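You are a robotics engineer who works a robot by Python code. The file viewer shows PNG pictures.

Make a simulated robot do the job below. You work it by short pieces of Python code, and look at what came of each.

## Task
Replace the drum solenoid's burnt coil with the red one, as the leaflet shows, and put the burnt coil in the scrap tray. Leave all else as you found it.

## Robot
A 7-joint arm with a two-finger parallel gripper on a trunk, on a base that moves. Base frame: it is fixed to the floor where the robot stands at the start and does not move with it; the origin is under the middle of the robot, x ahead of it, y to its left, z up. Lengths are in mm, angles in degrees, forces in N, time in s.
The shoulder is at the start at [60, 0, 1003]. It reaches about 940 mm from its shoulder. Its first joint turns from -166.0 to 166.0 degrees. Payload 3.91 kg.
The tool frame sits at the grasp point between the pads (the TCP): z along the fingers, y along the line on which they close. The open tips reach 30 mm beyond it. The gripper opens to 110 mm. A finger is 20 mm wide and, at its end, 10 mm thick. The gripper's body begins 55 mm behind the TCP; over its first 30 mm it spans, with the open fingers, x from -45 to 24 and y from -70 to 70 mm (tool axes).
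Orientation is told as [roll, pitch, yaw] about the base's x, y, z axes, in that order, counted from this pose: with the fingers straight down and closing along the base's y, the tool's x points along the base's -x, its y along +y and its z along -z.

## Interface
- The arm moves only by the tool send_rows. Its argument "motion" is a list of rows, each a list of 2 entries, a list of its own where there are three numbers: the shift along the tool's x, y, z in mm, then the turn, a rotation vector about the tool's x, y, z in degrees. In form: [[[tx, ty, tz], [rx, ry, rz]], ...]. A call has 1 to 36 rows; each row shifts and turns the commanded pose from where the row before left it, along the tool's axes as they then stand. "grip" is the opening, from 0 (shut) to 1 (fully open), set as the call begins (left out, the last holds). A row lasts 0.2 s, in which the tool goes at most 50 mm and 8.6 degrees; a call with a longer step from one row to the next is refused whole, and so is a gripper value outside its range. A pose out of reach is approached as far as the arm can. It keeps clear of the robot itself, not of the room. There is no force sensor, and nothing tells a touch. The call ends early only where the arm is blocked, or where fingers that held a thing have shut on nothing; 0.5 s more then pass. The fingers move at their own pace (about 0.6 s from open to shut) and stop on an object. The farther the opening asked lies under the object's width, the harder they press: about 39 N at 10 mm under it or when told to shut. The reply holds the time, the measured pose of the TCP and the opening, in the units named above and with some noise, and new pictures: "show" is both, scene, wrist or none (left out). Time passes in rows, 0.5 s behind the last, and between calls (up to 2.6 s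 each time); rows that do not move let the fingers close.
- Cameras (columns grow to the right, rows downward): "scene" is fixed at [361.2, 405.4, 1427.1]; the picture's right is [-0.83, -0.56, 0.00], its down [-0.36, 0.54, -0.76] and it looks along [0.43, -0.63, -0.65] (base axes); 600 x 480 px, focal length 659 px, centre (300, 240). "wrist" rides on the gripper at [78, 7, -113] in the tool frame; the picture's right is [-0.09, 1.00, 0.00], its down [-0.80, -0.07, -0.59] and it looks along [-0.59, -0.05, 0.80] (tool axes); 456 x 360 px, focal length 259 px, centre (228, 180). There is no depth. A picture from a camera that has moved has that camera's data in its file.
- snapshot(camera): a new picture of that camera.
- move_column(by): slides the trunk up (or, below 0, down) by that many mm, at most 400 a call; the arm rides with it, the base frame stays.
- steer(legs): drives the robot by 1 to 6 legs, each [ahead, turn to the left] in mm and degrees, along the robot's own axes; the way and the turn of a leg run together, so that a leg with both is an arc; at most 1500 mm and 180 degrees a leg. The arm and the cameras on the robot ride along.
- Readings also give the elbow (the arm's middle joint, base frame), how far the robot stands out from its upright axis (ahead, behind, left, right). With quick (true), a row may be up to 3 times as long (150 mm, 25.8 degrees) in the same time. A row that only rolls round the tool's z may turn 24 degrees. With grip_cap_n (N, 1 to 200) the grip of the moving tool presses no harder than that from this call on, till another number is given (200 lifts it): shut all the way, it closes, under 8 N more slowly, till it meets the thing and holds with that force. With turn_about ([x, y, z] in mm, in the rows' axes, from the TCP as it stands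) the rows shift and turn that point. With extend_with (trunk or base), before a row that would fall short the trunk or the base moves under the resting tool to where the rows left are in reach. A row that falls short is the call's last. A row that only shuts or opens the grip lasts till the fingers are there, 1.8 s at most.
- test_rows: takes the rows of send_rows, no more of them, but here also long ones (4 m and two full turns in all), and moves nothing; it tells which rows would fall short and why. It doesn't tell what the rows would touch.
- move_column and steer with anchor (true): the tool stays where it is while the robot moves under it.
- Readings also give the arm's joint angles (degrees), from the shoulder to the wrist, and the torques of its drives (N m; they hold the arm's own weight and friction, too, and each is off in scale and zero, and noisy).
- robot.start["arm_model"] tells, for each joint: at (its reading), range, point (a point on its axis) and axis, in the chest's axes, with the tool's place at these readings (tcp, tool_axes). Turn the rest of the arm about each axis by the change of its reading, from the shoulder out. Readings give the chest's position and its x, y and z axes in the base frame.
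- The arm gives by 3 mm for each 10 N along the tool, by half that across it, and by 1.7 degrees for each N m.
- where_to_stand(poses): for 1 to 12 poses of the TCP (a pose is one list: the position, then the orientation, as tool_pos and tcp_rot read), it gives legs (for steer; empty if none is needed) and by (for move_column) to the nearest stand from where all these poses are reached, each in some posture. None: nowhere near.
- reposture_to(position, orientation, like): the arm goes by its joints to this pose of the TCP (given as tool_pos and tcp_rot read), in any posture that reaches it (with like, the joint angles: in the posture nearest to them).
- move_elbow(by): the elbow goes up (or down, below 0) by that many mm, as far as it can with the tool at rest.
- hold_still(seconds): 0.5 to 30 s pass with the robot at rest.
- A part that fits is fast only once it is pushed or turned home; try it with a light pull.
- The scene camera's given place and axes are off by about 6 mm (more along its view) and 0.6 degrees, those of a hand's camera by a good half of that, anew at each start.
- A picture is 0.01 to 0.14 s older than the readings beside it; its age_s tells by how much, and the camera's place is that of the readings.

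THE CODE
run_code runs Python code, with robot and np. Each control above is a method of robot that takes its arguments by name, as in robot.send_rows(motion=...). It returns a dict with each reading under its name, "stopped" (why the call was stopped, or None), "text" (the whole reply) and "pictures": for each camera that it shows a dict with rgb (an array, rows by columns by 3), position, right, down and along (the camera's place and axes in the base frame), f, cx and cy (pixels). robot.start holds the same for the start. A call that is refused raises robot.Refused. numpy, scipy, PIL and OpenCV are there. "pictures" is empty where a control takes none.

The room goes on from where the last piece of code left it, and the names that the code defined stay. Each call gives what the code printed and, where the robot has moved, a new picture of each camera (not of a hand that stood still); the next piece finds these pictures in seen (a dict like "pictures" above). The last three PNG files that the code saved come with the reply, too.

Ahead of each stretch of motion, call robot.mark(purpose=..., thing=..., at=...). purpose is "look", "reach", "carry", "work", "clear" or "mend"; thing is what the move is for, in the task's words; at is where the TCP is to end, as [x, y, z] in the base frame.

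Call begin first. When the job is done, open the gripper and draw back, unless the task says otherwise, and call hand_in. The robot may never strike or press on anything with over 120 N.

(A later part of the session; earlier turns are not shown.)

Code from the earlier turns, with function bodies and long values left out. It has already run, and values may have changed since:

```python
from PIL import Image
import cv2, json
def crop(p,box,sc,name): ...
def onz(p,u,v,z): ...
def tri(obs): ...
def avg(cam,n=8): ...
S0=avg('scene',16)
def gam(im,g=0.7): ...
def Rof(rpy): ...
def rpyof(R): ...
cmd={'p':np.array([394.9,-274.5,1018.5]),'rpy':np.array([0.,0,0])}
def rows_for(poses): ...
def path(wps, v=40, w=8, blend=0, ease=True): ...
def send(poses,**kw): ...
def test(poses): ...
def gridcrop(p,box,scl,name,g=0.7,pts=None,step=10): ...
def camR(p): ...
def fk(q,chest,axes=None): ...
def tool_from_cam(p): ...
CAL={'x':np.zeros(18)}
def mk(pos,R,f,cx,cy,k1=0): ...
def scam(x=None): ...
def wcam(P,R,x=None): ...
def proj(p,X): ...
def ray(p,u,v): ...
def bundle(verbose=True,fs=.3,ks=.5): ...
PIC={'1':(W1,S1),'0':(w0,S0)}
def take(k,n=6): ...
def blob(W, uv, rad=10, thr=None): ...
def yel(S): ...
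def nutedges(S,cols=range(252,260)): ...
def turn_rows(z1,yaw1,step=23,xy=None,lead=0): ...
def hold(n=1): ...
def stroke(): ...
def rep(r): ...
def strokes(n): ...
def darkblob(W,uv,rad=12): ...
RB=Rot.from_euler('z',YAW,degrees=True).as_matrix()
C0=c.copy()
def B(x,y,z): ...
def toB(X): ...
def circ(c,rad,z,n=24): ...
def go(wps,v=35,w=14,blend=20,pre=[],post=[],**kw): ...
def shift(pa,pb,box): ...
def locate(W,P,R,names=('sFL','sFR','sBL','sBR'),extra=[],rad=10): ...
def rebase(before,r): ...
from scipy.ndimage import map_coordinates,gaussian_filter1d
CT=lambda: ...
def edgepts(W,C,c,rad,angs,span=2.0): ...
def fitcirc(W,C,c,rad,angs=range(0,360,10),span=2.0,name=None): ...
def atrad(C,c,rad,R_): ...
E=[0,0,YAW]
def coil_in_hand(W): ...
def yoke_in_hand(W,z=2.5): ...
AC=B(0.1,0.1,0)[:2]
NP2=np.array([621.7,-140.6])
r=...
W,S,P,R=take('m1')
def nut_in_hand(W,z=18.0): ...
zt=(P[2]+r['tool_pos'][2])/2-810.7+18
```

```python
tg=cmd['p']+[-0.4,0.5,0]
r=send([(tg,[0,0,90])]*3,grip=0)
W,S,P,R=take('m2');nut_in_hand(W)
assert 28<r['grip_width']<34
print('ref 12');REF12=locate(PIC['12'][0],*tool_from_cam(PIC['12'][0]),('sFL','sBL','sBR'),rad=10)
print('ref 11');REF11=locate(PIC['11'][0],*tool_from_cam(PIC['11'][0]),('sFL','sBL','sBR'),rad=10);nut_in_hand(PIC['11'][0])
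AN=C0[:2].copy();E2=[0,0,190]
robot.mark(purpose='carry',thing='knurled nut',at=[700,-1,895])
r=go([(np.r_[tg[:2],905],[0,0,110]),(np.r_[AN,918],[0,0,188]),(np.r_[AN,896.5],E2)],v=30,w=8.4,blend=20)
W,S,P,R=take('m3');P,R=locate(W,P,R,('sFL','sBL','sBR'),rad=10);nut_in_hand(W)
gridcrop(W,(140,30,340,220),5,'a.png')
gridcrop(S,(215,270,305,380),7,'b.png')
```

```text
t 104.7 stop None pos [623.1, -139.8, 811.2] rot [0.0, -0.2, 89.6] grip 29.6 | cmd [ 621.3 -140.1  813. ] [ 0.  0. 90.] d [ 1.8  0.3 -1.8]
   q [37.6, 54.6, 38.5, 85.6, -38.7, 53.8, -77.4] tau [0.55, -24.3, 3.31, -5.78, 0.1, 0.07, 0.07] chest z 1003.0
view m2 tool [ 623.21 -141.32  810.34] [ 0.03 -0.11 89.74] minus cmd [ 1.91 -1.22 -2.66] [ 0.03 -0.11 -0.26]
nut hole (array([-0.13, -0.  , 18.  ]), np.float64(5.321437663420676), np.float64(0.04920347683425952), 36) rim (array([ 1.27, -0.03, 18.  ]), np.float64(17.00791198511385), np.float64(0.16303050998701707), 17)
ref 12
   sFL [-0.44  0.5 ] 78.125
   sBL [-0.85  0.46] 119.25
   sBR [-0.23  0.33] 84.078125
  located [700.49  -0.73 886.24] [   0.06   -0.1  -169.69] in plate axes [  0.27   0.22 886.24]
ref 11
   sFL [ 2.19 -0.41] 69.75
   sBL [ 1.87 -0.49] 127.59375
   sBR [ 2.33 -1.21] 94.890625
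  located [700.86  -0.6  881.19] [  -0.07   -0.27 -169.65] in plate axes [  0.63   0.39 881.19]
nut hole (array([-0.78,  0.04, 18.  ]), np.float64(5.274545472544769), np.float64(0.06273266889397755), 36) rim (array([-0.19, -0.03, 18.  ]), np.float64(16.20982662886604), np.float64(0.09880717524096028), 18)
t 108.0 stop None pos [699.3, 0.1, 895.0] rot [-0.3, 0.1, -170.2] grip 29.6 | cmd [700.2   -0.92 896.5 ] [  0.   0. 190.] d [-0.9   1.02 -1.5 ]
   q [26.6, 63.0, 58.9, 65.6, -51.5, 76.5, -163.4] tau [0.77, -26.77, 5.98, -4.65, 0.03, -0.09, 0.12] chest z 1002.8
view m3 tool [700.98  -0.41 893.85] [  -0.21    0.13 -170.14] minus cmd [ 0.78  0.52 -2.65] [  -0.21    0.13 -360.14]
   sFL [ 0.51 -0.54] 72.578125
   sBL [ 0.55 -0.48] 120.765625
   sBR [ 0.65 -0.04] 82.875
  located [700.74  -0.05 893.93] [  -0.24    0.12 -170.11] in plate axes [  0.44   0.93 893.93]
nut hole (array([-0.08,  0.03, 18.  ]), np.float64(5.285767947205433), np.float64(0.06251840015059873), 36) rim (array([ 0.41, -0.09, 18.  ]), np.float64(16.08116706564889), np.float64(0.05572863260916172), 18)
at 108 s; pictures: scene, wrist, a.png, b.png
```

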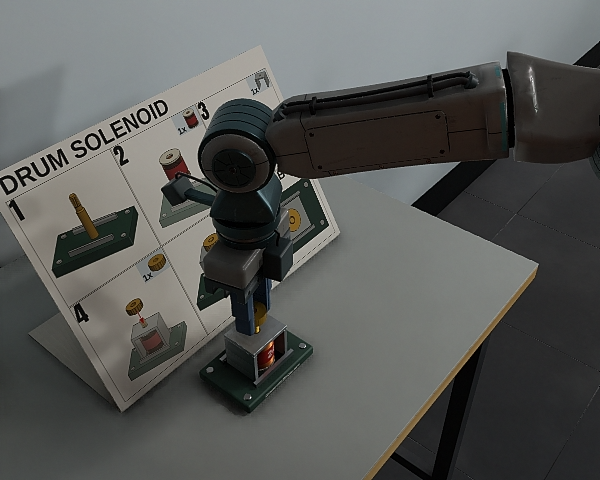

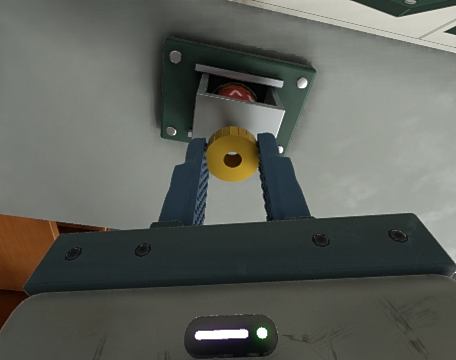

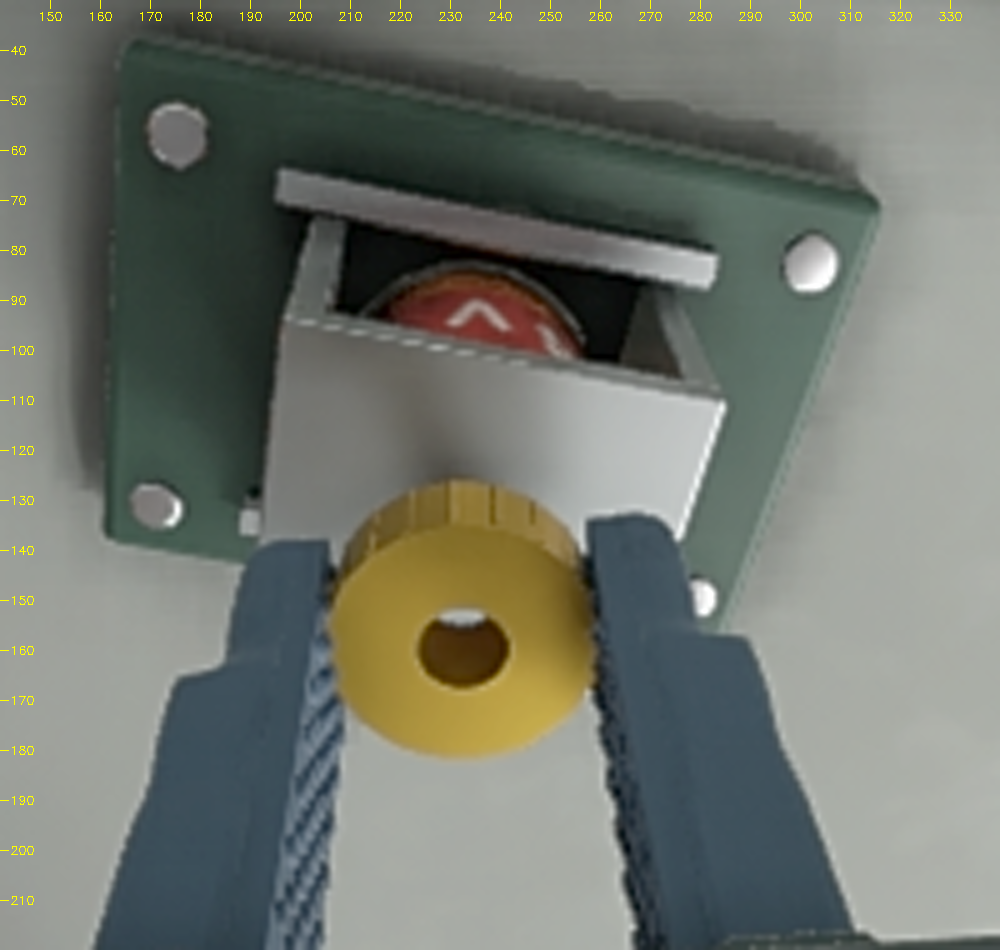

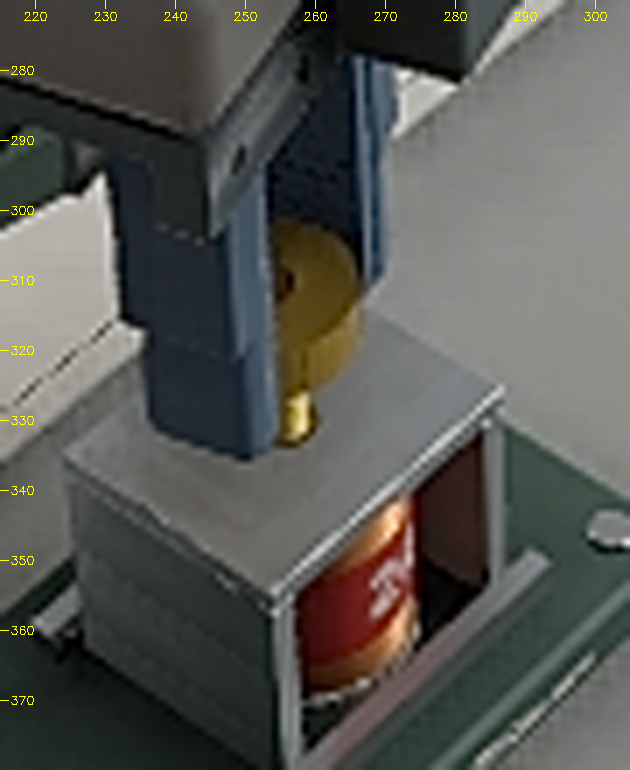

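```python
AN=AN+(RB@[-0.7,-0.8,0])[:2]
robot.mark(purpose='carry',thing='knurled nut onto the post',at=[700,-1,882])
r=send([(np.r_[AN,z],E2) for z in (895,892,889,886.5)])
W,S,P,R=take('m4');P,R=locate(W,P,R,('sFL','sBL','sBR'),rad=10)
if P[2]<886 and not r['stopped']:
    r=send([(np.r_[AN,z],E2) for z in (884,881.5)])
    W,S,P,R=take('m5');P,R=locate(W,P,R,('sFL','sBL','sBR'),rad=10)
nut_in_hand(W)
gridcrop(W,(140,30,340,220),5,'a.png')
gridcrop(S,(215,270,305,380),7,'b.png')
```

```text
t 109.0 stop None pos [699.5, 0.0, 885.2] rot [-0.2, 0.1, -170.2] grip 29.6 | cmd [699.42  -1.65 886.5 ] [  0.   0. 190.] d [ 0.08  1.65 -1.3 ]
   q [26.7, 63.5, 58.4, 66.3, -51.9, 75.3, -163.1] tau [0.76, -26.44, 5.7, -5.33, -0.06, -0.06, 0.14] chest z 1002.8
view m4 tool [700.4   -1.24 883.58] [  -0.1     0.17 -170.18] minus cmd [ 0.98  0.4  -2.92] [  -0.1     0.17 -360.18]
   sFL [ 0.72 -0.95] 77.0
   sBL [ 1.16 -0.34] 135.609375
   sBR [ 0.55 -0.28] 80.921875
  located [700.22  -0.73 884.11] [  -0.13    0.17 -170.15] in plate axes [  0.     0.19 884.11]
t 109.7 stop None pos [698.7, -0.6, 882.3] rot [-0.3, -0.2, -170.2] grip 29.6 | cmd [699.42  -1.65 881.5 ] [  0.   0. 190.] d [-0.72  1.05  0.8 ]
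   q [26.6, 63.8, 58.2, 66.2, -51.9, 75.3, -163.1] tau [0.27, -24.88, 4.71, -5.75, -0.29, -0.93, 0.1] chest z 1002.8
view m5 tool [698.95  -2.12 882.25] [  -0.16   -0.09 -170.25] minus cmd [-0.46 -0.47  0.75] [  -0.16   -0.09 -360.25]
   sFL [1.51 1.23] 79.671875
   sBL [1.94 1.79] 128.71875
   sBR [1.82 2.17] 101.203125
  located [699.96  -0.82 881.88] [  -0.19   -0.08 -170.21] in plate axes [ -0.25   0.08 881.88]
nut hole (array([-0.01,  0.03, 18.  ]), np.float64(5.274783076869451), np.float64(0.04934569749912088), 36) rim (array([ 0.51, -0.01, 18.  ]), np.float64(16.206612194420135), np.float64(0.05456309255101921), 18)
at 110 s; pictures: scene, wrist, a.png, b.png
```

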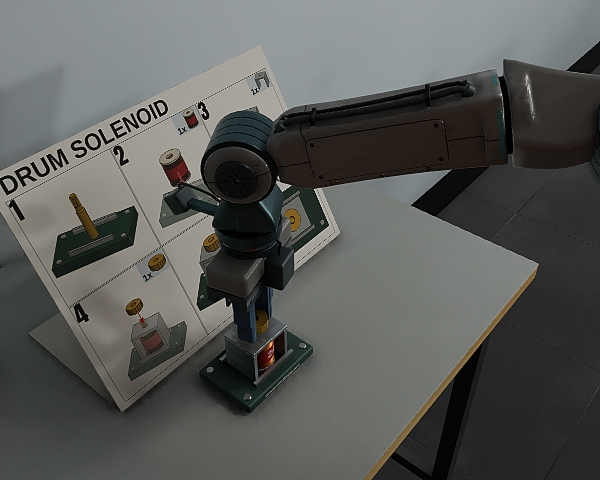

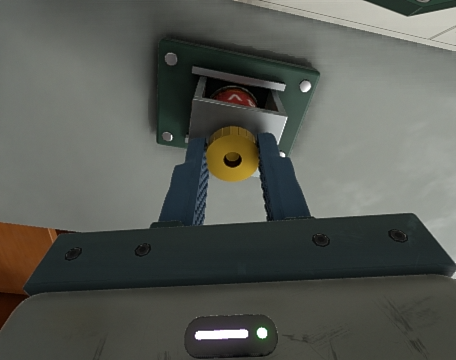

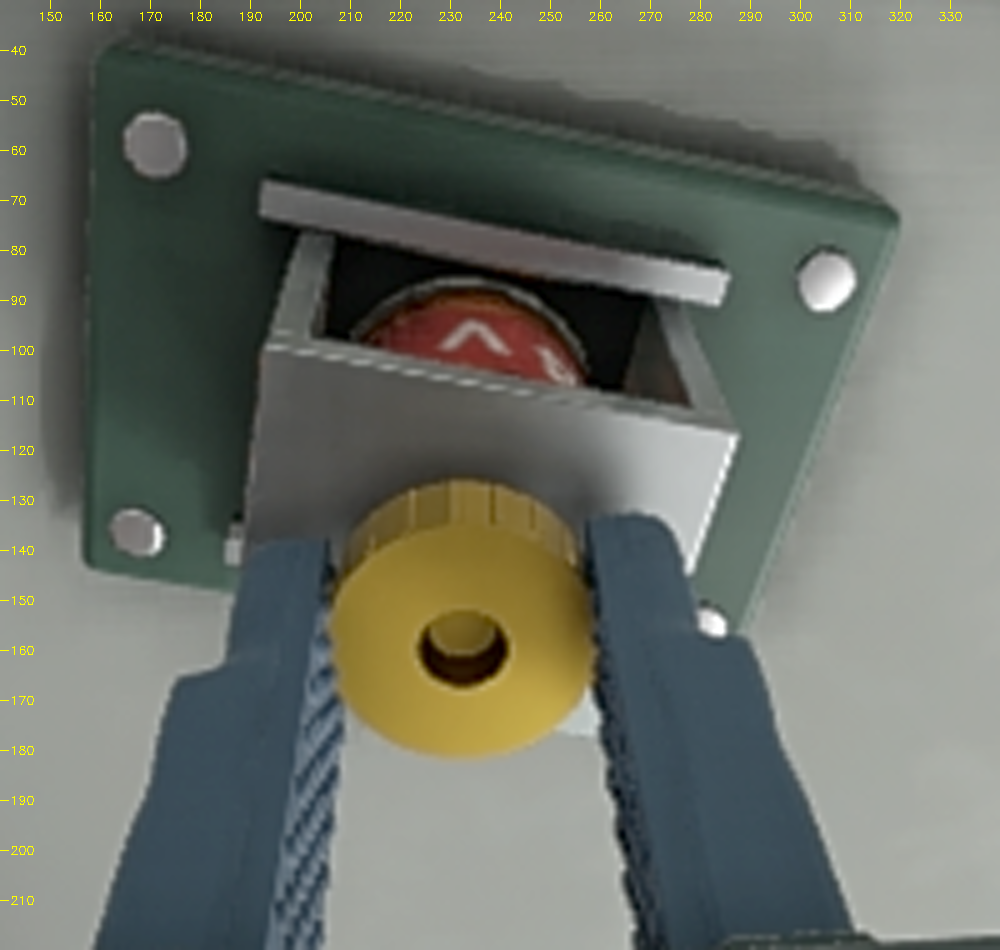

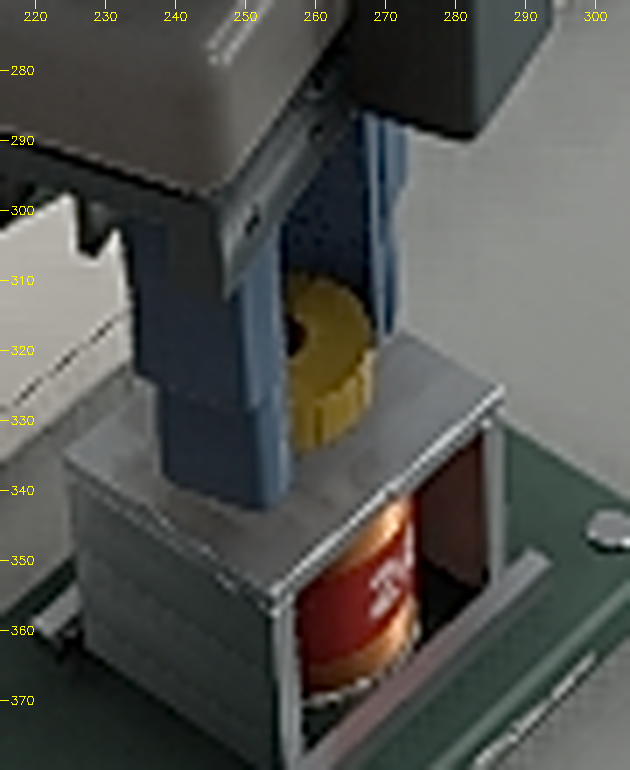

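```python
robot.mark(purpose='work',thing='knurled nut: screw on',at=[700,-1,880])
AN=AN+[0.2,0.2]
ps=turn_rows(880.3,-170,step=20,xy=AN);test(ps)
r=send(ps)
W,S,P,R=take('s1');P,R=locate(W,P,R,('sFL','sBL','sBR'),rad=10);nut_in_hand(W)
r=send([(np.r_[AN,z],[0,0,-170]) for z in (883,885.7)])
W,S,P,R=take('s1p');P,R=locate(W,P,R,('sFL','sBL','sBR'),rad=10)
Image.fromarray(np.hstack([cv2.resize(gam(PIC[k][0]['rgb'],.7)[120:186,200:266],None,fx=7,fy=7,interpolation=cv2.INTER_CUBIC) for k in ('m5','s1','s1p')])).save('a.png')
```

```text
every row is in reach
t 113.9 stop None pos [698.8, 0.1, 879.3] rot [0.2, 0.0, -170.3] grip 29.6 | cmd [699.62  -1.45 880.3 ] [   0.    0. -170.] d [-0.82  1.55 -1.  ]
   q [-6.6, 51.5, -12.2, 66.6, 10.6, 62.9, 164.1] tau [0.68, -24.2, -3.69, -6.59, -0.06, -0.04, 0.18] chest z 1003.0
view s1 tool [700.47  -1.46 880.24] [   0.      0.04 -170.35] minus cmd [ 0.85 -0.01 -0.06] [ 0.    0.04 -0.35]
   sFL [ 0.35 -1.21] 79.859375
   sBL [ 1.32 -1.67] 134.078125
   sBR [1.51 0.44] 93.28125
  located [699.69  -0.79 880.18] [  -0.04    0.03 -170.19] in plate axes [ -0.52   0.08 880.18]
nut hole (array([ 0.03,  0.05, 18.  ]), np.float64(5.299033541017421), np.float64(0.05409925413520522), 30) rim (array([ 0.42, -0.  , 18.  ]), np.float64(16.163543294190134), np.float64(0.09952328277539735), 18)
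t 114.4 stop None pos [698.9, -0.0, 879.3] rot [0.0, 0.1, -170.2] grip 29.6 | cmd [699.62  -1.45 885.7 ] [   0.    0. -170.] d [-0.72  1.45 -6.4 ]
   q [-6.6, 51.3, -12.2, 66.8, 10.6, 62.9, 164.1] tau [2.49, -31.53, -4.98, -9.14, -0.36, 0.47, 0.04] chest z 1004.2
view s1p tool [700.47  -1.45 880.31] [  -0.02   -0.   -170.33] minus cmd [ 0.85 -0.   -5.39] [-0.02 -0.   -0.33]
   sFL [ 0.6  -0.53] 78.09375
   sBL [ 0.97 -0.96] 129.28125
   sBR [ 1.34 -0.37] 97.234375
  located [699.94  -0.81 880.16] [  -0.05   -0.01 -170.29] in plate axes [ -0.27   0.08 880.16]
at 114 s; pictures: scene, wrist, a.png
```

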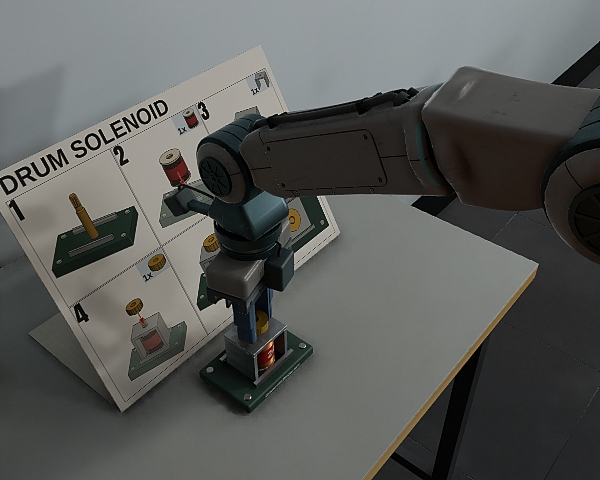

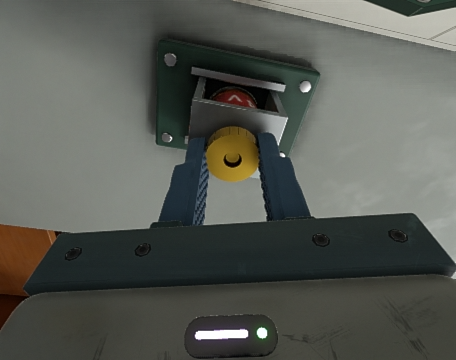

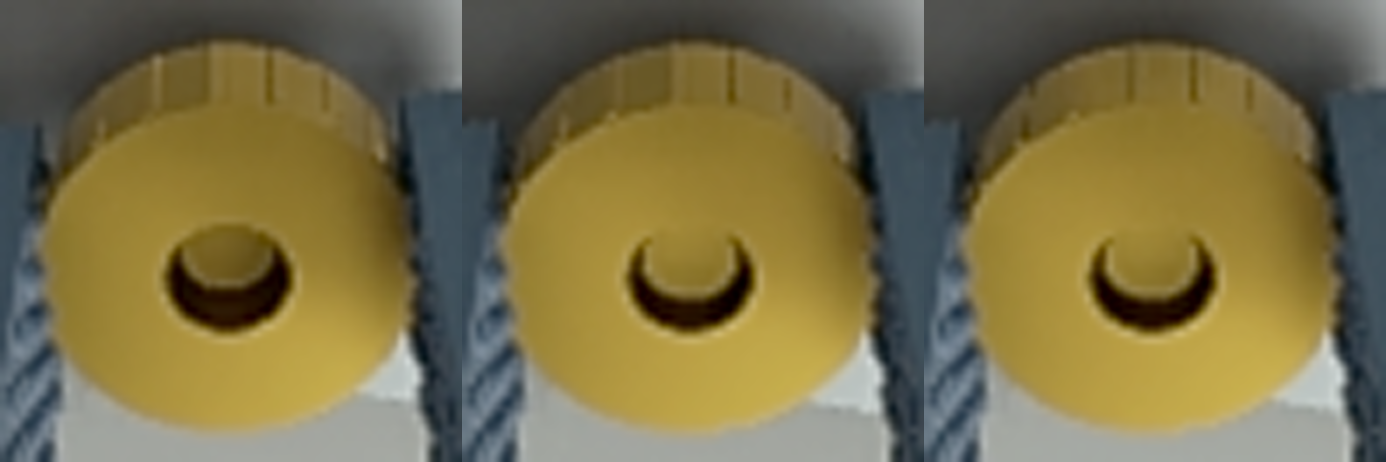

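```python
AN=np.array([699.6,-1.4]);SCR={'deg':360,'zc':882.3}
def regrip():
    send([(np.r_[AN,SCR['zc']],cmd['rpy'].copy())])
    r=send(turn_rows(SCR['zc'],190,lead=2),grip=0.42);assert not r['stopped']
    r=send(hold(2),grip=0);assert not r['stopped'] and 28<r['grip_width']<33
robot.mark(purpose='work',thing='knurled nut: screw on',at=[700,-1,877])
for i in (2,3):
    regrip();take('s%da'%i)
    r=send(turn_rows(SCR['zc']-1.8,-170));assert not r['stopped']
    SCR['zc']-=1.5;SCR['deg']+=360
    W,S,P,R=take('s%d'%i);P,R=locate(W,P,R,('sFL','sBL','sBR'),rad=10)
    if abs(r['joint torques'][6]-.12)>.2: break
Image.fromarray(np.hstack([cv2.resize(gam(PIC[k][0]['rgb'],.7)[120:186,200:266],None,fx=7,fy=7,interpolation=cv2.INTER_CUBIC) for k in ('s%da'%i,'s%d'%i,'7')])).save('a.png')
```

```text
t 114.8 stop None pos [698.8, -0.0, 879.3] rot [0.0, 0.1, -170.2] grip 29.6 | cmd [699.6  -1.4 882.3] [   0.    0. -170.] d [-0.8  1.4 -3. ]
   q [-6.6, 51.4, -12.2, 66.7, 10.7, 62.9, 164.1] tau [2.44, -26.35, -5.46, -7.59, -0.52, 0.14, 0.13] chest z 1004.5
t 119.3 stop None pos [699.3, -0.1, 879.1] rot [-0.3, -0.2, -170.2] grip 45.7 | cmd [699.6  -1.4 882.3] [  0.   0. 190.] d [-0.3  1.3 -3.2]
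   q [26.8, 64.2, 58.8, 66.2, -52.5, 75.6, -163.0] tau [0.27, -25.62, 5.42, -5.14, 0.05, 0.08, 0.19] chest z 1003.7
t 120.1 stop None pos [699.2, 0.1, 879.0] rot [-0.2, -0.1, -170.1] grip 29.4 | cmd [699.6  -1.4 882.3] [  0.   0. 190.] d [-0.4  1.5 -3.3]
   q [26.7, 64.1, 58.7, 66.2, -52.5, 75.6, -163.1] tau [0.91, -26.1, 5.33, -4.94, -0.1, -0.1, 0.06] chest z 1002.9
view s2a tool [700.56  -0.8  879.54] [  -0.     -0.03 -170.04] minus cmd [ 0.96  0.6  -2.76] [  -0.     -0.03 -360.04]
t 123.9 stop None pos [700.4, 0.3, 878.8] rot [0.1, 0.0, -170.4] grip 29.4 | cmd [699.6  -1.4 880.5] [   0.    0. -170.] d [ 0.8  1.7 -1.7]
   q [-6.2, 51.4, -11.3, 66.8, 10.0, 62.6, 164.6] tau [0.66, -26.78, -3.83, -6.96, -0.23, 0.44, 0.13] chest z 1002.9
view s2 tool [700.48  -0.93 879.63] [   0.08    0.19 -170.37] minus cmd [ 0.88  0.47 -0.87] [ 0.08  0.19 -0.37]
   sFL [-0.55 -0.86] 81.4375
   sBL [ 1.1  -0.98] 139.0
   sBR [1.25 1.16] 99.8125
  located [700.07  -0.45 879.47] [   0.04    0.19 -170.18] in plate axes [ -0.18   0.46 879.47]
t 124.2 stop None pos [700.4, 0.3, 878.8] rot [0.1, 0.0, -170.4] grip 29.4 | cmd [699.6  -1.4 880.8] [   0.    0. -170.] d [ 0.8  1.7 -2. ]
   q [-6.1, 51.4, -11.3, 66.7, 10.0, 62.7, 164.5] tau [2.31, -27.59, -4.18, -8.16, -0.4, 0.04, 0.03] chest z 1002.9
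t 128.7 stop None pos [699.1, -2.0, 878.9] rot [0.1, 0.0, -169.7] grip 45.7 | cmd [699.6  -1.4 880.8] [  0.   0. 190.] d [-0.5 -0.6 -1.9]
   q [26.9, 64.1, 58.8, 66.6, -52.9, 75.3, -163.1] tau [0.22, -26.36, 5.69, -4.93, 0.02, 0.02, 0.15] chest z 1003.2
t 129.6 stop None pos [697.6, -0.7, 879.1] rot [0.0, 0.0, -170.0] grip 29.8 | cmd [699.6  -1.4 880.8] [  0.   0. 190.] d [-2.   0.7 -1.7]
   q [27.0, 64.0, 58.8, 66.8, -52.8, 75.2, -162.7] tau [1.42, -25.91, 4.6, -4.3, -0.06, 0.38, 0.13] chest z 1003.2
view s3a tool [699.33  -0.98 879.91] [   0.15   -0.02 -170.05] minus cmd [-0.27  0.42 -0.89] [   0.15   -0.02 -360.05]
t 133.4 stop None pos [698.6, -0.9, 878.5] rot [0.0, 0.2, -170.3] grip 29.8 | cmd [699.6  -1.4 879. ] [   0.    0. -170.] d [-1.   0.5 -0.5]
   q [-6.4, 51.5, -11.8, 66.9, 10.3, 62.4, 164.3] tau [1.12, -26.95, -4.1, -7.77, -0.04, -0.65, 0.15] chest z 1003.0
view s3 tool [699.6   -0.77 877.41] [   0.04    0.21 -170.36] minus cmd [ 0.    0.63 -1.59] [ 0.04  0.21 -0.36]
   sFL [-0.56 -1.13] 79.90625
   sBL [ 0.76 -1.13] 133.15625
   sBR [0.26 1.28] 98.78125
  located [699.27  -0.72 877.56] [   0.01    0.21 -170.11] in plate axes [ -0.95   0.11 877.56]
at 133 s; pictures: scene, wrist, a.png
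```

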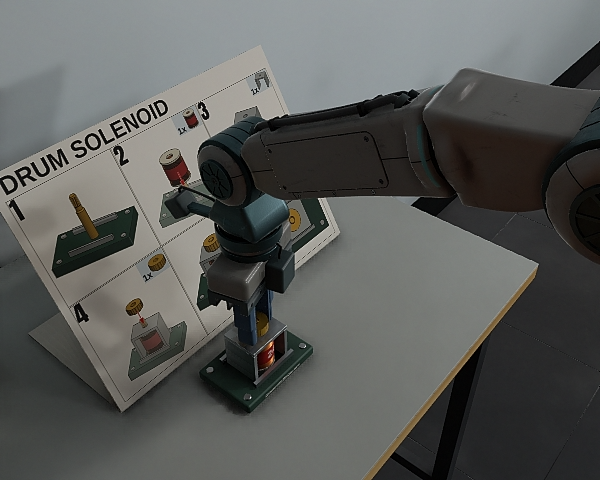

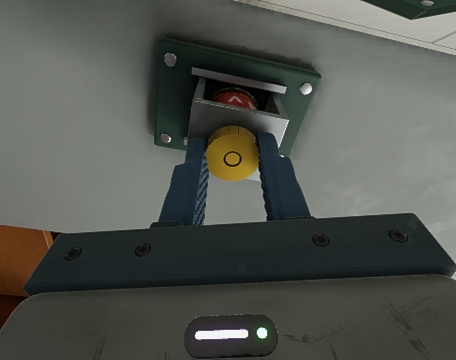

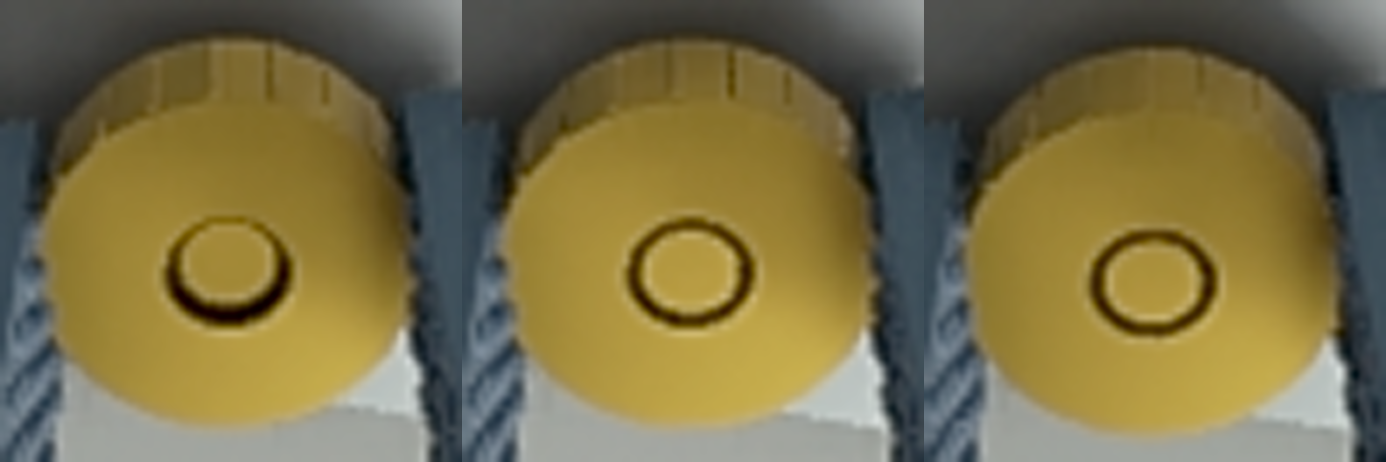

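```python
robot.mark(purpose='work',thing='knurled nut: screw home',at=[700,-1,875])
AN=np.array([699.8,-1.4]);SCR['zc']=878.8
regrip();take('s4a')
r=send(turn_rows(SCR['zc']-1.4,-110));SCR['deg']+=300
def tight(r):
    lag=(r['tcp_rot'][2]-cmd['rpy'][2]+180)%360-180
    return bool(r['stopped']) or r['joint torques'][6]>.40 or lag>.6
while not tight(r) and cmd['rpy'][2]>-169:
    r=send([(cmd['p']-[0,0,.04*i],cmd['rpy']-[0,0,10*i]) for i in (1,2)]);SCR['deg']+=20
W,S,P,R=take('s4');print(SCR)
Image.fromarray(np.hstack([cv2.resize(gam(PIC[k][0]['rgb'],.7)[120:186,200:266],None,fx=7,fy=7,interpolation=cv2.INTER_CUBIC) for k in ('s4a','s4','4')])).save('a.png')
```

```text
t 133.6 stop None pos [698.6, -0.9, 878.5] rot [0.0, 0.2, -170.3] grip 29.8 | cmd [699.8  -1.4 878.8] [   0.    0. -170.] d [-1.2  0.5 -0.3]
   q [-6.4, 51.5, -11.8, 66.9, 10.3, 62.4, 164.4] tau [1.51, -26.3, -3.73, -8.27, -0.09, -0.4, 0.09] chest z 1003.0
t 138.1 stop None pos [698.6, -0.7, 877.3] rot [-0.1, 0.1, -169.7] grip 45.6 | cmd [699.8  -1.4 878.8] [  0.   0. 190.] d [-1.2  0.7 -1.5]
   q [27.0, 64.0, 58.5, 67.0, -52.6, 74.7, -163.1] tau [1.02, -25.87, 5.95, -4.25, -0.02, 0.08, 0.19] chest z 1003.1
t 138.8 stop None pos [697.7, -0.6, 877.1] rot [-0.1, 0.1, -169.9] grip 29.6 | cmd [699.8  -1.4 878.8] [  0.   0. 190.] d [-2.1  0.8 -1.7]
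   q [27.0, 64.1, 58.4, 67.0, -52.5, 74.7, -162.9] tau [1.34, -26.43, 4.6, -5.44, -0.41, -0.25, 0.07] chest z 1003.1
view s4a tool [698.57  -1.05 876.69] [  -0.11    0.09 -169.9 ] minus cmd [-1.23  0.35 -2.11] [  -0.11    0.09 -359.9 ]
t 142.2 stop None pos [698.4, -2.4, 874.8] rot [0.2, 0.1, -110.1] grip 29.6 | cmd [699.8  -1.4 877.4] [   0.    0. -110.] d [-1.4 -1.  -2.6]
   q [1.2, 51.2, 2.3, 66.9, -2.1, 61.7, 111.1] tau [0.08, -27.51, -1.58, -7.68, 0.13, -0.37, 0.16] chest z 1003.2
t 142.9 stop None pos [698.0, -2.1, 874.7] rot [0.2, 0.1, -130.0] grip 29.6 | cmd [699.8   -1.4  877.32] [   0.    0. -130.] d [-1.8  -0.7  -2.62]
   q [-1.3, 51.3, -2.4, 66.8, 2.2, 61.8, 128.6] tau [0.65, -26.49, -2.32, -7.95, 0.15, -1.3, 0.13] chest z 1003.1
t 143.6 stop None pos [698.2, -1.2, 875.4] rot [0.1, 0.1, -150.1] grip 29.6 | cmd [699.8   -1.4  877.24] [   0.    0. -150.] d [-1.6   0.2  -1.84]
   q [-4.0, 51.4, -7.3, 66.9, 6.4, 61.9, 146.3] tau [-0.47, -27.56, -2.23, -9.74, 0.35, -1.52, 0.16] chest z 1003.1
t 144.3 stop None pos [698.0, -0.7, 875.3] rot [0.1, 0.1, -169.8] grip 29.6 | cmd [699.8   -1.4  877.16] [   0.    0. -170.] d [-1.8   0.7  -1.86]
   q [-6.5, 51.7, -11.9, 67.0, 10.5, 62.2, 163.8] tau [0.92, -28.24, -4.24, -9.37, 0.2, -1.12, 0.18] chest z 1003.0
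view s4 tool [699.4   -0.62 875.57] [   0.08    0.01 -169.84] minus cmd [-0.4   0.78 -1.59] [0.08 0.01 0.16]
{'deg': 1440, 'zc': 878.8}
at 144 s; pictures: scene, wrist, a.png
```

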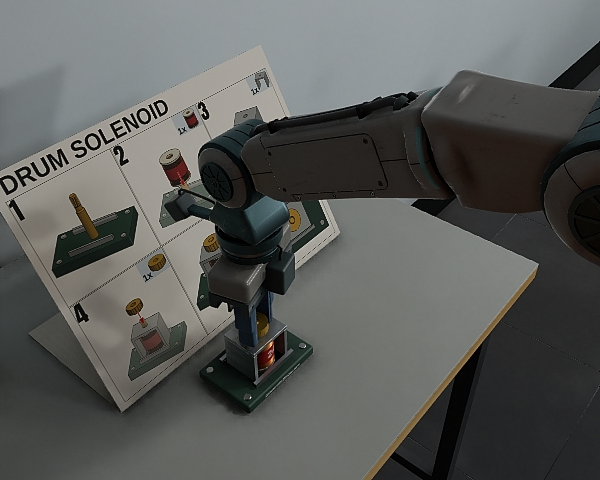

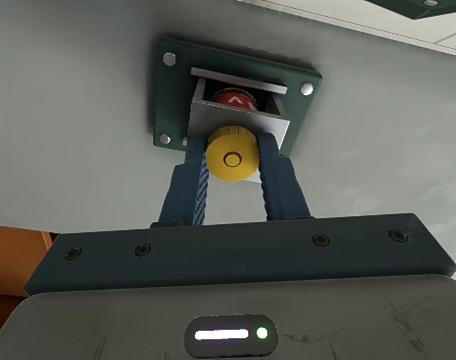

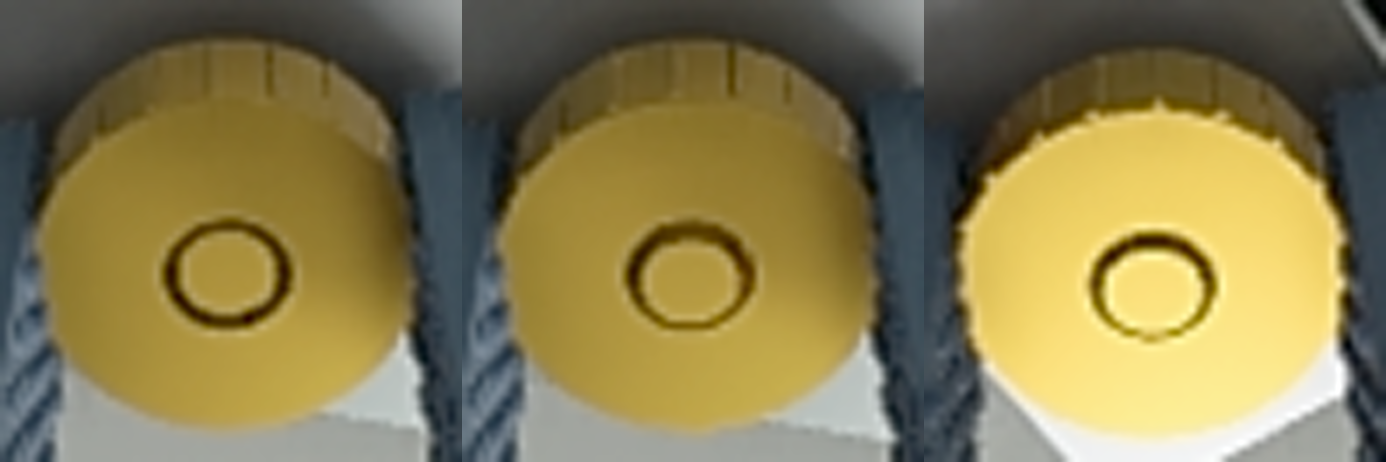

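```python
ps=[(cmd['p']+[0.3,0,0],[0,0,-177])];test(ps)
r=send(ps);SCR['deg']+=7
W,S,P,R=take('s5')
def ridge(W):
    C=CT();c=nut_in_hand(W)+[0.4,0,0];a=np.radians(np.arange(-50,50.1,.5));g=W['rgb'].astype(float).mean(2);out=[]
    for z in np.linspace(20,30,8):
        uv=proj(C,np.stack([c[0]+16*np.cos(a),c[1]+16*np.sin(a),z+0*a],1));out.append(map_coordinates(g,[uv[:,1]-.5,uv[:,0]-.5],order=3))
    return np.array(out)
def showridges(ks,name):
    ims=[]
    for k in ks:
        m=ridge(PIC[k][0]);m=m-gaussian_filter1d(m,14,axis=1);ims.append(cv2.resize(np.clip(128+8*m,0,255).astype(np.uint8),None,fx=5,fy=10));ims.append(np.zeros((5,ims[-1].shape[1]),np.uint8))
    Image.fromarray(np.vstack(ims)).save(name)
showridges(('s4a','s4','s5'),'a.png')
```

```text
every row is in reach
t 144.8 stop None pos [698.8, 0.1, 875.6] rot [0.1, 0.1, -177.1] grip 29.6 | cmd [700.1   -1.4  877.16] [   0.    0. -177.] d [-1.3   1.5  -1.56]
   q [-7.4, 51.8, -13.7, 67.0, 12.0, 62.4, 170.2] tau [0.93, -28.02, -4.73, -9.07, 0.12, -1.14, 0.3] chest z 1003.1
view s5 tool [699.93  -0.42 874.68] [   0.18    0.07 -177.17] minus cmd [-0.17  0.98 -2.48] [ 0.18  0.07 -0.17]
nut hole (array([-0.26, -0.03, 18.  ]), np.float64(4.771276190934535), np.float64(0.1159582552262326), 36) rim (array([ 0.73,  0.01, 18.  ]), np.float64(16.204989809608847), np.float64(0.0564196289669745), 18)
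nut hole (array([ 0.73, -0.03, 18.  ]), np.float64(4.947121858813062), np.float64(0.11752782367645498), 35) rim (array([ 0.76, -0.03, 18.  ]), np.float64(16.235683223233412), np.float64(0.060723063149835), 18)
nut hole (array([ 0.3 ,  0.08, 18.  ]), np.float64(5.316255609516081), np.float64(0.1005071010693519), 36) rim (array([ 0.65,  0.05, 18.  ]), np.float64(16.16620525238251), np.float64(0.06474778453473284), 18)
at 145 s; pictures: scene, wrist, a.png
```

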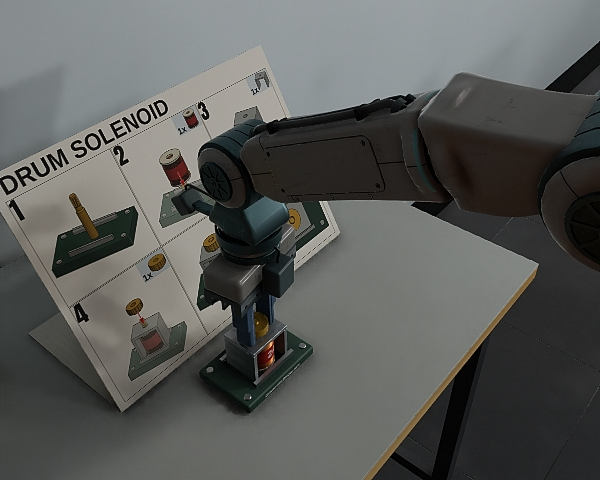

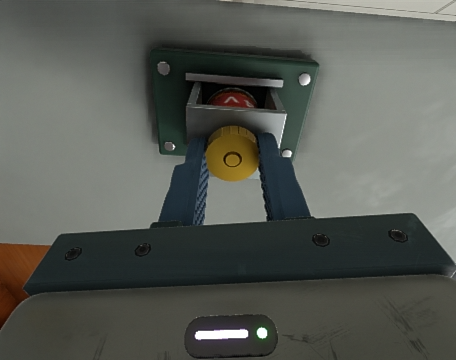

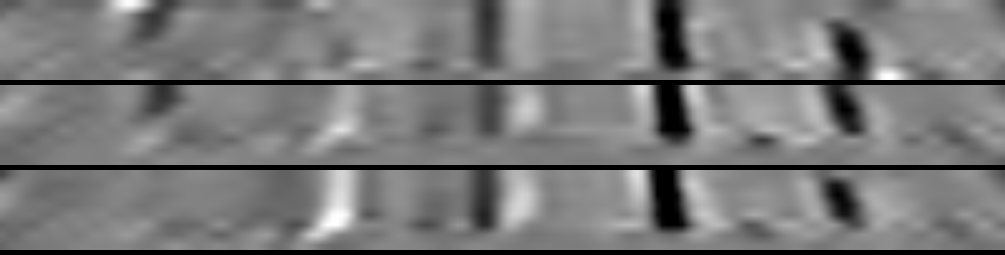

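```python
robot.mark(purpose='work',thing='knurled nut: tighten',at=[700,-1,875])
AN=np.array([700.0,-1.4])
r=send(turn_rows(877.3,-87,lead=2,xy=AN),grip=0.42)
r=send(hold(2),grip=0);take('u0');ks=['u0']
for i in range(1,5):
    r=send([(cmd['p'],cmd['rpy']-[0,0,5*j]) for j in (1,2)]);SCR['deg']+=10
    take('u%d'%i);ks.append('u%d'%i)
    if r['stopped'] or r['joint torques'][6]>.55: break
showridges(ks,'a.png')
```

```text
t 146.9 stop None pos [699.4, -1.5, 877.1] rot [-0.1, 0.0, -86.8] grip 45.9 | cmd [700.   -1.4 877.3] [  0.   0. -87.] d [-0.6 -0.1 -0.2]
   q [2.3, 51.5, 4.4, 66.3, -3.8, 62.5, 88.9] tau [0.37, -26.08, -0.84, -7.63, 0.12, 0.13, 0.17] chest z 1002.4
t 147.6 stop None pos [699.7, -1.6, 876.9] rot [-0.1, 0.0, -86.8] grip 30.9 | cmd [700.   -1.4 877.3] [  0.   0. -87.] d [-0.3 -0.2 -0.4]
   q [2.3, 51.5, 4.4, 66.2, -3.8, 62.5, 88.8] tau [0.19, -26.19, -1.03, -7.16, -0.01, 0.05, 0.19] chest z 1002.4
view u0 tool [700.19  -2.05 875.94] [ -0.18   0.06 -86.81] minus cmd [ 0.19 -0.65 -1.36] [-0.18  0.06  0.19]
t 148.4 stop None pos [699.5, -1.6, 876.8] rot [-0.2, 0.1, -96.8] grip 30.9 | cmd [700.   -1.4 877.3] [  0.   0. -97.] d [-0.5 -0.2 -0.5]
   q [1.1, 51.4, 2.1, 66.3, -1.7, 62.3, 97.6] tau [-0.19, -26.29, -0.96, -7.39, 0.46, -0.03, 0.42] chest z 1002.4
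view u1 tool [700.45  -1.72 875.77] [ -0.12   0.1  -96.85] minus cmd [ 0.45 -0.32 -1.53] [-0.12  0.1   0.15]
t 149.1 stop None pos [699.2, -1.3, 876.7] rot [-0.1, 0.2, -106.8] grip 30.9 | cmd [700.   -1.4 877.3] [   0.    0. -107.] d [-0.8  0.1 -0.6]
   q [-0.2, 51.3, -0.3, 66.6, 0.4, 62.1, 106.4] tau [0.45, -25.29, -2.07, -6.35, 0.33, -0.14, 0.42] chest z 1002.4
view u2 tool [700.14  -0.94 876.34] [  -0.04    0.12 -106.88] minus cmd [ 0.14  0.46 -0.96] [-0.04  0.12  0.12]
t 149.8 stop None pos [699.1, -1.2, 876.7] rot [-0.1, 0.2, -116.7] grip 29.7 | cmd [700.   -1.4 877.3] [   0.    0. -117.] d [-0.9  0.2 -0.6]
   q [-1.4, 51.3, -2.6, 66.6, 2.5, 62.1, 115.1] tau [0.14, -26.77, -2.34, -7.26, 0.07, -0.15, 0.26] chest z 1002.4
view u3 tool [699.74  -1.15 876.32] [  -0.05    0.14 -116.76] minus cmd [-0.26  0.25 -0.98] [-0.05  0.14  0.24]
t 150.9 stop None pos [698.9, -1.0, 876.7] rot [-0.1, 0.1, -126.6] grip 29.8 | cmd [700.   -1.4 877.3] [   0.    0. -127.] d [-1.1  0.4 -0.6]
   q [-2.0, 51.3, -3.6, 66.7, 3.3, 62.1, 124.5] tau [0.53, -27.86, -2.0, -8.9, 0.35, 0.19, 0.48] chest z 1002.3
view u4 tool [700.84  -1.48 875.42] [  -0.09    0.14 -126.5 ] minus cmd [ 0.84 -0.08 -1.88] [-0.09  0.14  0.5 ]
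nut hole (array([ 0.97,  0.22, 18.  ]), np.float64(4.904093296642619), np.float64(0.10814860859835473), 35) rim (array([ 1.16,  0.06, 18.  ]), np.float64(16.178090316196755), np.float64(0.05812947943444868), 18)
nut hole (array([ 0.93,  0.12, 18.  ]), np.float64(4.938413643238177), np.float64(0.13072109123695208), 36) rim (array([ 1.19,  0.09, 18.  ]), np.float64(16.189511847477867), np.float64(0.053196412680414085), 18)
nut hole (array([ 0.69,  0.22, 18.  ]), np.float64(4.904211087697203), np.float64(0.1500305089826135), 36) rim (array([ 0.67,  0.04, 18.  ]), np.float64(15.982028374931506), np.float64(0.04844582682218501), 17)
nut hole (array([ 0.59,  0.1 , 18.  ]), np.float64(4.891471839243152), np.float64(0.13194253554172164), 35) rim (array([ 0.79, -0.02, 18.  ]), np.float64(16.164547530264766), np.float64(0.07284472818716914), 18)
nut hole (array([ 0.55,  0.08, 18.  ]), np.float64(4.863077617588072), np.float64(0.0915437885717294), 35) rim (array([ 0.79, -0.06, 18.  ]), np.float64(16.26345717967027), np.float64(0.0520237789873228), 18)
at 151 s; pictures: scene, wrist, a.png
```

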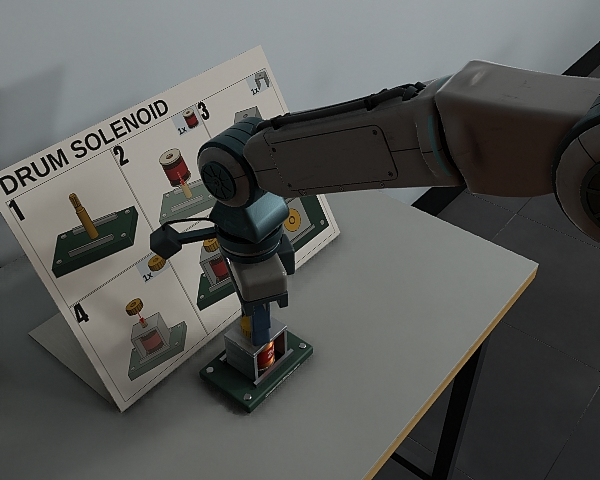

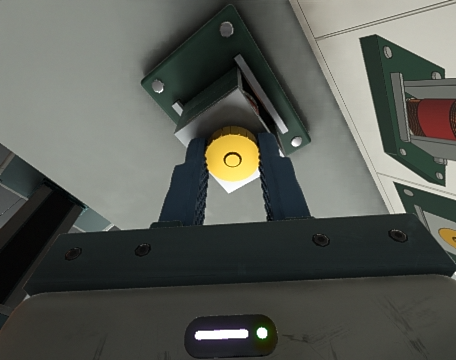

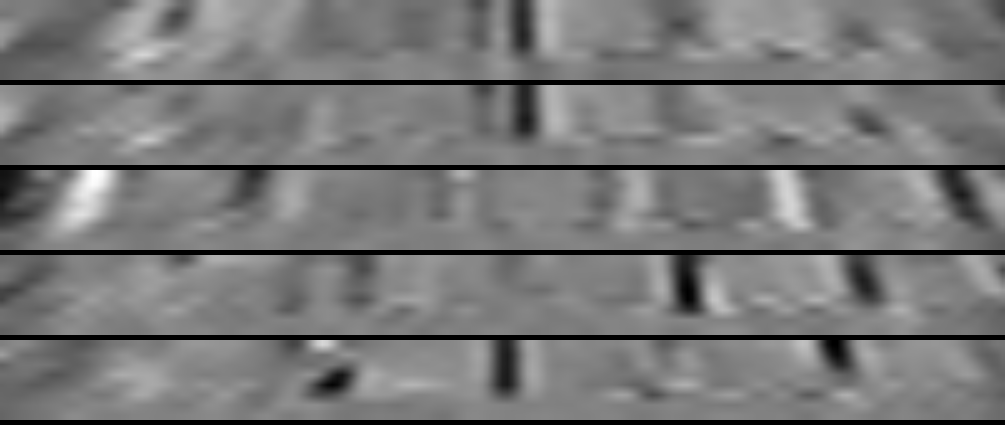

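```python
r=send([(cmd['p'],cmd['rpy']-[0,0,5*j]) for j in (1,2)])
W,S,P,R=take('u5');locate(W,P,R,('sFL','sBL'),rad=11)
robot.mark(purpose='work',thing='knurled nut: light pull to check',at=[700,-1,876])
r=send([(cmd['p']+[0,0,3.5],cmd['rpy']+[0,0,.5])])
W,S,P,R=take('u6');locate(W,P,R,('sFL','sBL'),rad=11)
showridges(('u3','u4','u5','u6'),'a.png')
Image.fromarray(np.hstack([cv2.resize(gam(PIC[k][0]['rgb'],.9)[120:186,200:266],None,fx=7,fy=7,interpolation=cv2.INTER_CUBIC) for k in ('u4','u6','4')])).save('b.png')
```

```text
t 151.6 stop None pos [699.1, -0.2, 875.7] rot [-0.3, 0.1, -135.4] grip 30.2 | cmd [700.   -1.4 877.3] [   0.    0. -137.] d [-0.9  1.2 -1.6]
   q [-3.0, 51.5, -5.6, 66.4, 5.3, 62.5, 132.3] tau [1.22, -28.11, -3.8, -9.15, 0.28, -0.41, 0.81] chest z 1002.4
view u5 tool [699.98  -1.92 875.79] [  -0.25    0.1  -135.49] minus cmd [-0.02 -0.52 -1.51] [-0.25  0.1   1.51]
   sFL [1.01 0.5 ] 108.265625
   sBL [1.58 1.26] 160.90625
  located [699.94  -0.97 875.82] [  -0.26    0.11 -135.45] in plate axes [ -0.25  -0.08 875.82]
t 152.0 stop None pos [699.1, -0.2, 875.7] rot [-0.3, 0.1, -135.7] grip 29.7 | cmd [700.   -1.4 880.8] [   0.     0.  -136.5] d [-0.9  1.2 -5.1]
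   q [-3.1, 51.4, -5.8, 66.5, 5.3, 62.5, 132.6] tau [0.82, -34.65, -2.86, -11.13, 0.41, -0.14, 0.81] chest z 1002.6
view u6 tool [701.44  -0.16 876.02] [  -0.32   -0.06 -135.74] minus cmd [ 1.44  1.24 -4.78] [-0.32 -0.06  0.76]
   sFL [-0.07 -1.46] 105.515625
   sBL [ 0.51 -2.08] 163.875
  located [700.43  -0.64 875.99] [  -0.32   -0.08 -135.73] in plate axes [  0.2    0.3  875.99]
nut hole (array([ 0.59,  0.1 , 18.  ]), np.float64(4.891471839243152), np.float64(0.13194253554172164), 35) rim (array([ 0.79, -0.02, 18.  ]), np.float64(16.164547530264766), np.float64(0.07284472818716914), 18)
nut hole (array([ 0.55,  0.08, 18.  ]), np.float64(4.863077617588072), np.float64(0.0915437885717294), 35) rim (array([ 0.79, -0.06, 18.  ]), np.float64(16.26345717967027), np.float64(0.0520237789873228), 18)
nut hole (array([-0.24,  0.06, 18.  ]), np.float64(5.242229170538228), np.float64(0.07449195722664159), 36) rim (array([ 0.24, -0.14, 18.  ]), np.float64(16.122385781616778), np.float64(0.06275254026654231), 18)
nut hole (array([ 0.07,  0.11, 18.  ]), np.float64(4.967229156668579), np.float64(0.19414180778396872), 36) rim (array([ 0.09, -0.14, 18.  ]), np.float64(16.05030445799457), np.float64(0.03867746565104824), 18)
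at 152 s; pictures: scene, wrist, a.png, b.png
```

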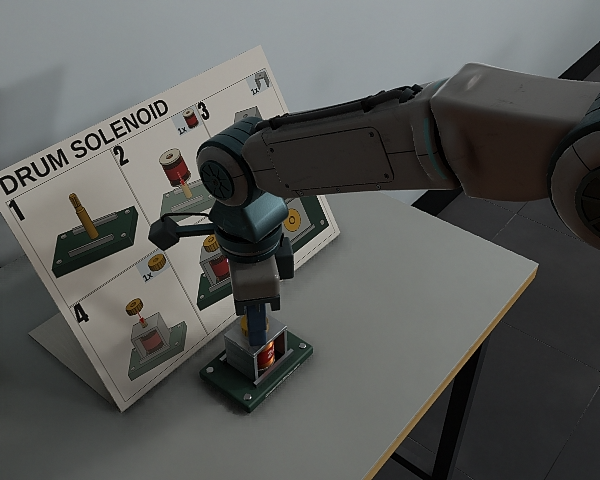

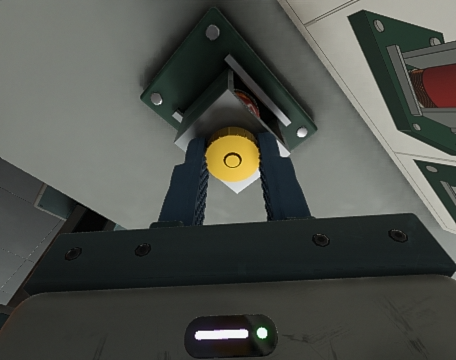

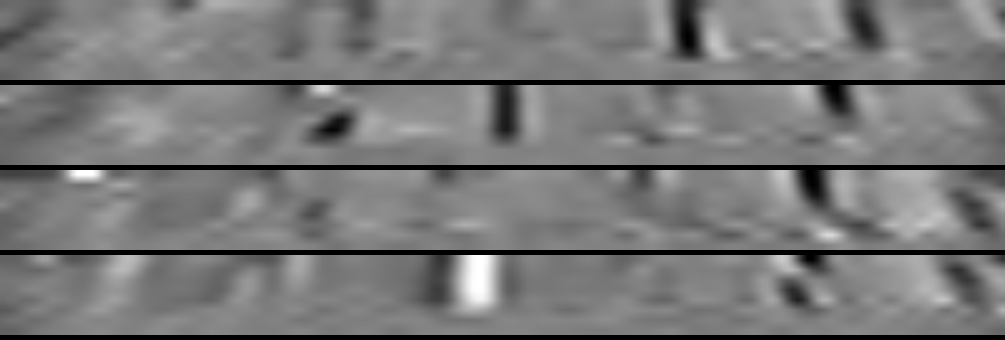

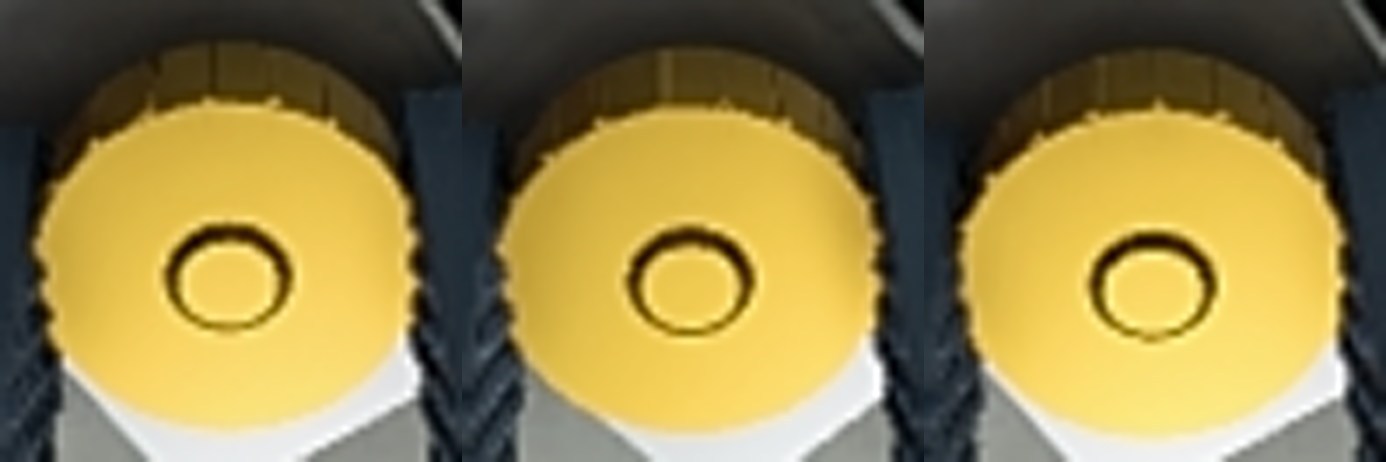

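```python
robot.mark(purpose='clear',thing='knurled nut',at=[560,0,1010])
r=send([(np.r_[AN,877.5],[0,0,-135.7])])
r=go([(np.r_[AN,935],[0,0,-130]),([560,0,1010],[0,0,-60])],v=35,w=8.4,blend=25,pre=hold(2),grip=1)
W,S,P,R=take('end',12)
Image.fromarray(np.hstack([cv2.resize(gam(p['rgb'])[300:420,195:320],None,fx=5.5,fy=5.5,interpolation=cv2.INTER_CUBIC) for p in (S0,S)])).save('a.png')
print('nut',nutedges(S0),nutedges(S),'leaflet',shift(S0,S,(30,150,230,300)),'plate',shift(S0,S,(200,362,255,410)))
print('blue',onz(wcam(*CAL['vp']['1']),448.5,182,824),onz(wcam(*tool_from_cam(PIC['t1'][0])),377.5,29.5,824))
gridcrop(PIC['t6'][0],(250,100,340,190),6,'b.png',pts=[proj(wcam(*tool_from_cam(PIC['t6'][0])),X) for X in circ([750,313.5],21.5,824)])
```

```text
t 152.5 stop None pos [699.2, -0.2, 875.7] rot [-0.3, -0.1, -135.7] grip 29.7 | cmd [700.   -1.4 877.5] [   0.     0.  -135.7] d [-0.8  1.2 -1.8]
   q [-3.1, 51.6, -5.8, 66.2, 5.3, 62.7, 132.6] tau [1.47, -31.03, -3.84, -10.68, -0.2, -0.66, 0.23] chest z 1003.1
t 156.3 stop None pos [558.2, -2.1, 1010.0] rot [0.1, -0.2, -60.0] grip 109.7 | cmd [ 560.    0. 1010.] [  0.   0. -60.] d [-1.8 -2.1  0. ]
   q [8.3, 22.3, 10.9, 95.3, -4.7, 62.7, 63.6] tau [0.29, -17.54, -0.92, -7.78, 0.1, 0.08, 0.19] chest z 1002.9
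view end tool [ 559.3    -1.12 1010.43] [  0.21  -0.11 -59.89] minus cmd [-0.7  -1.12  0.43] [ 0.21 -0.11  0.11]
nut (np.float64(312.2541528199598), np.float64(338.3473004020261)) (np.float64(312.2879569772824), np.float64(338.2581502574356)) leaflet (array([0.01, 0.03]), 0.9940630906361999) plate (array([ 0.11, -0.05]), 0.9906178406843446)
blue [748.77 313.93 824.  ] [750.07 313.52 824.  ]
at 156 s; pictures: scene, wrist, a.png, b.png
```

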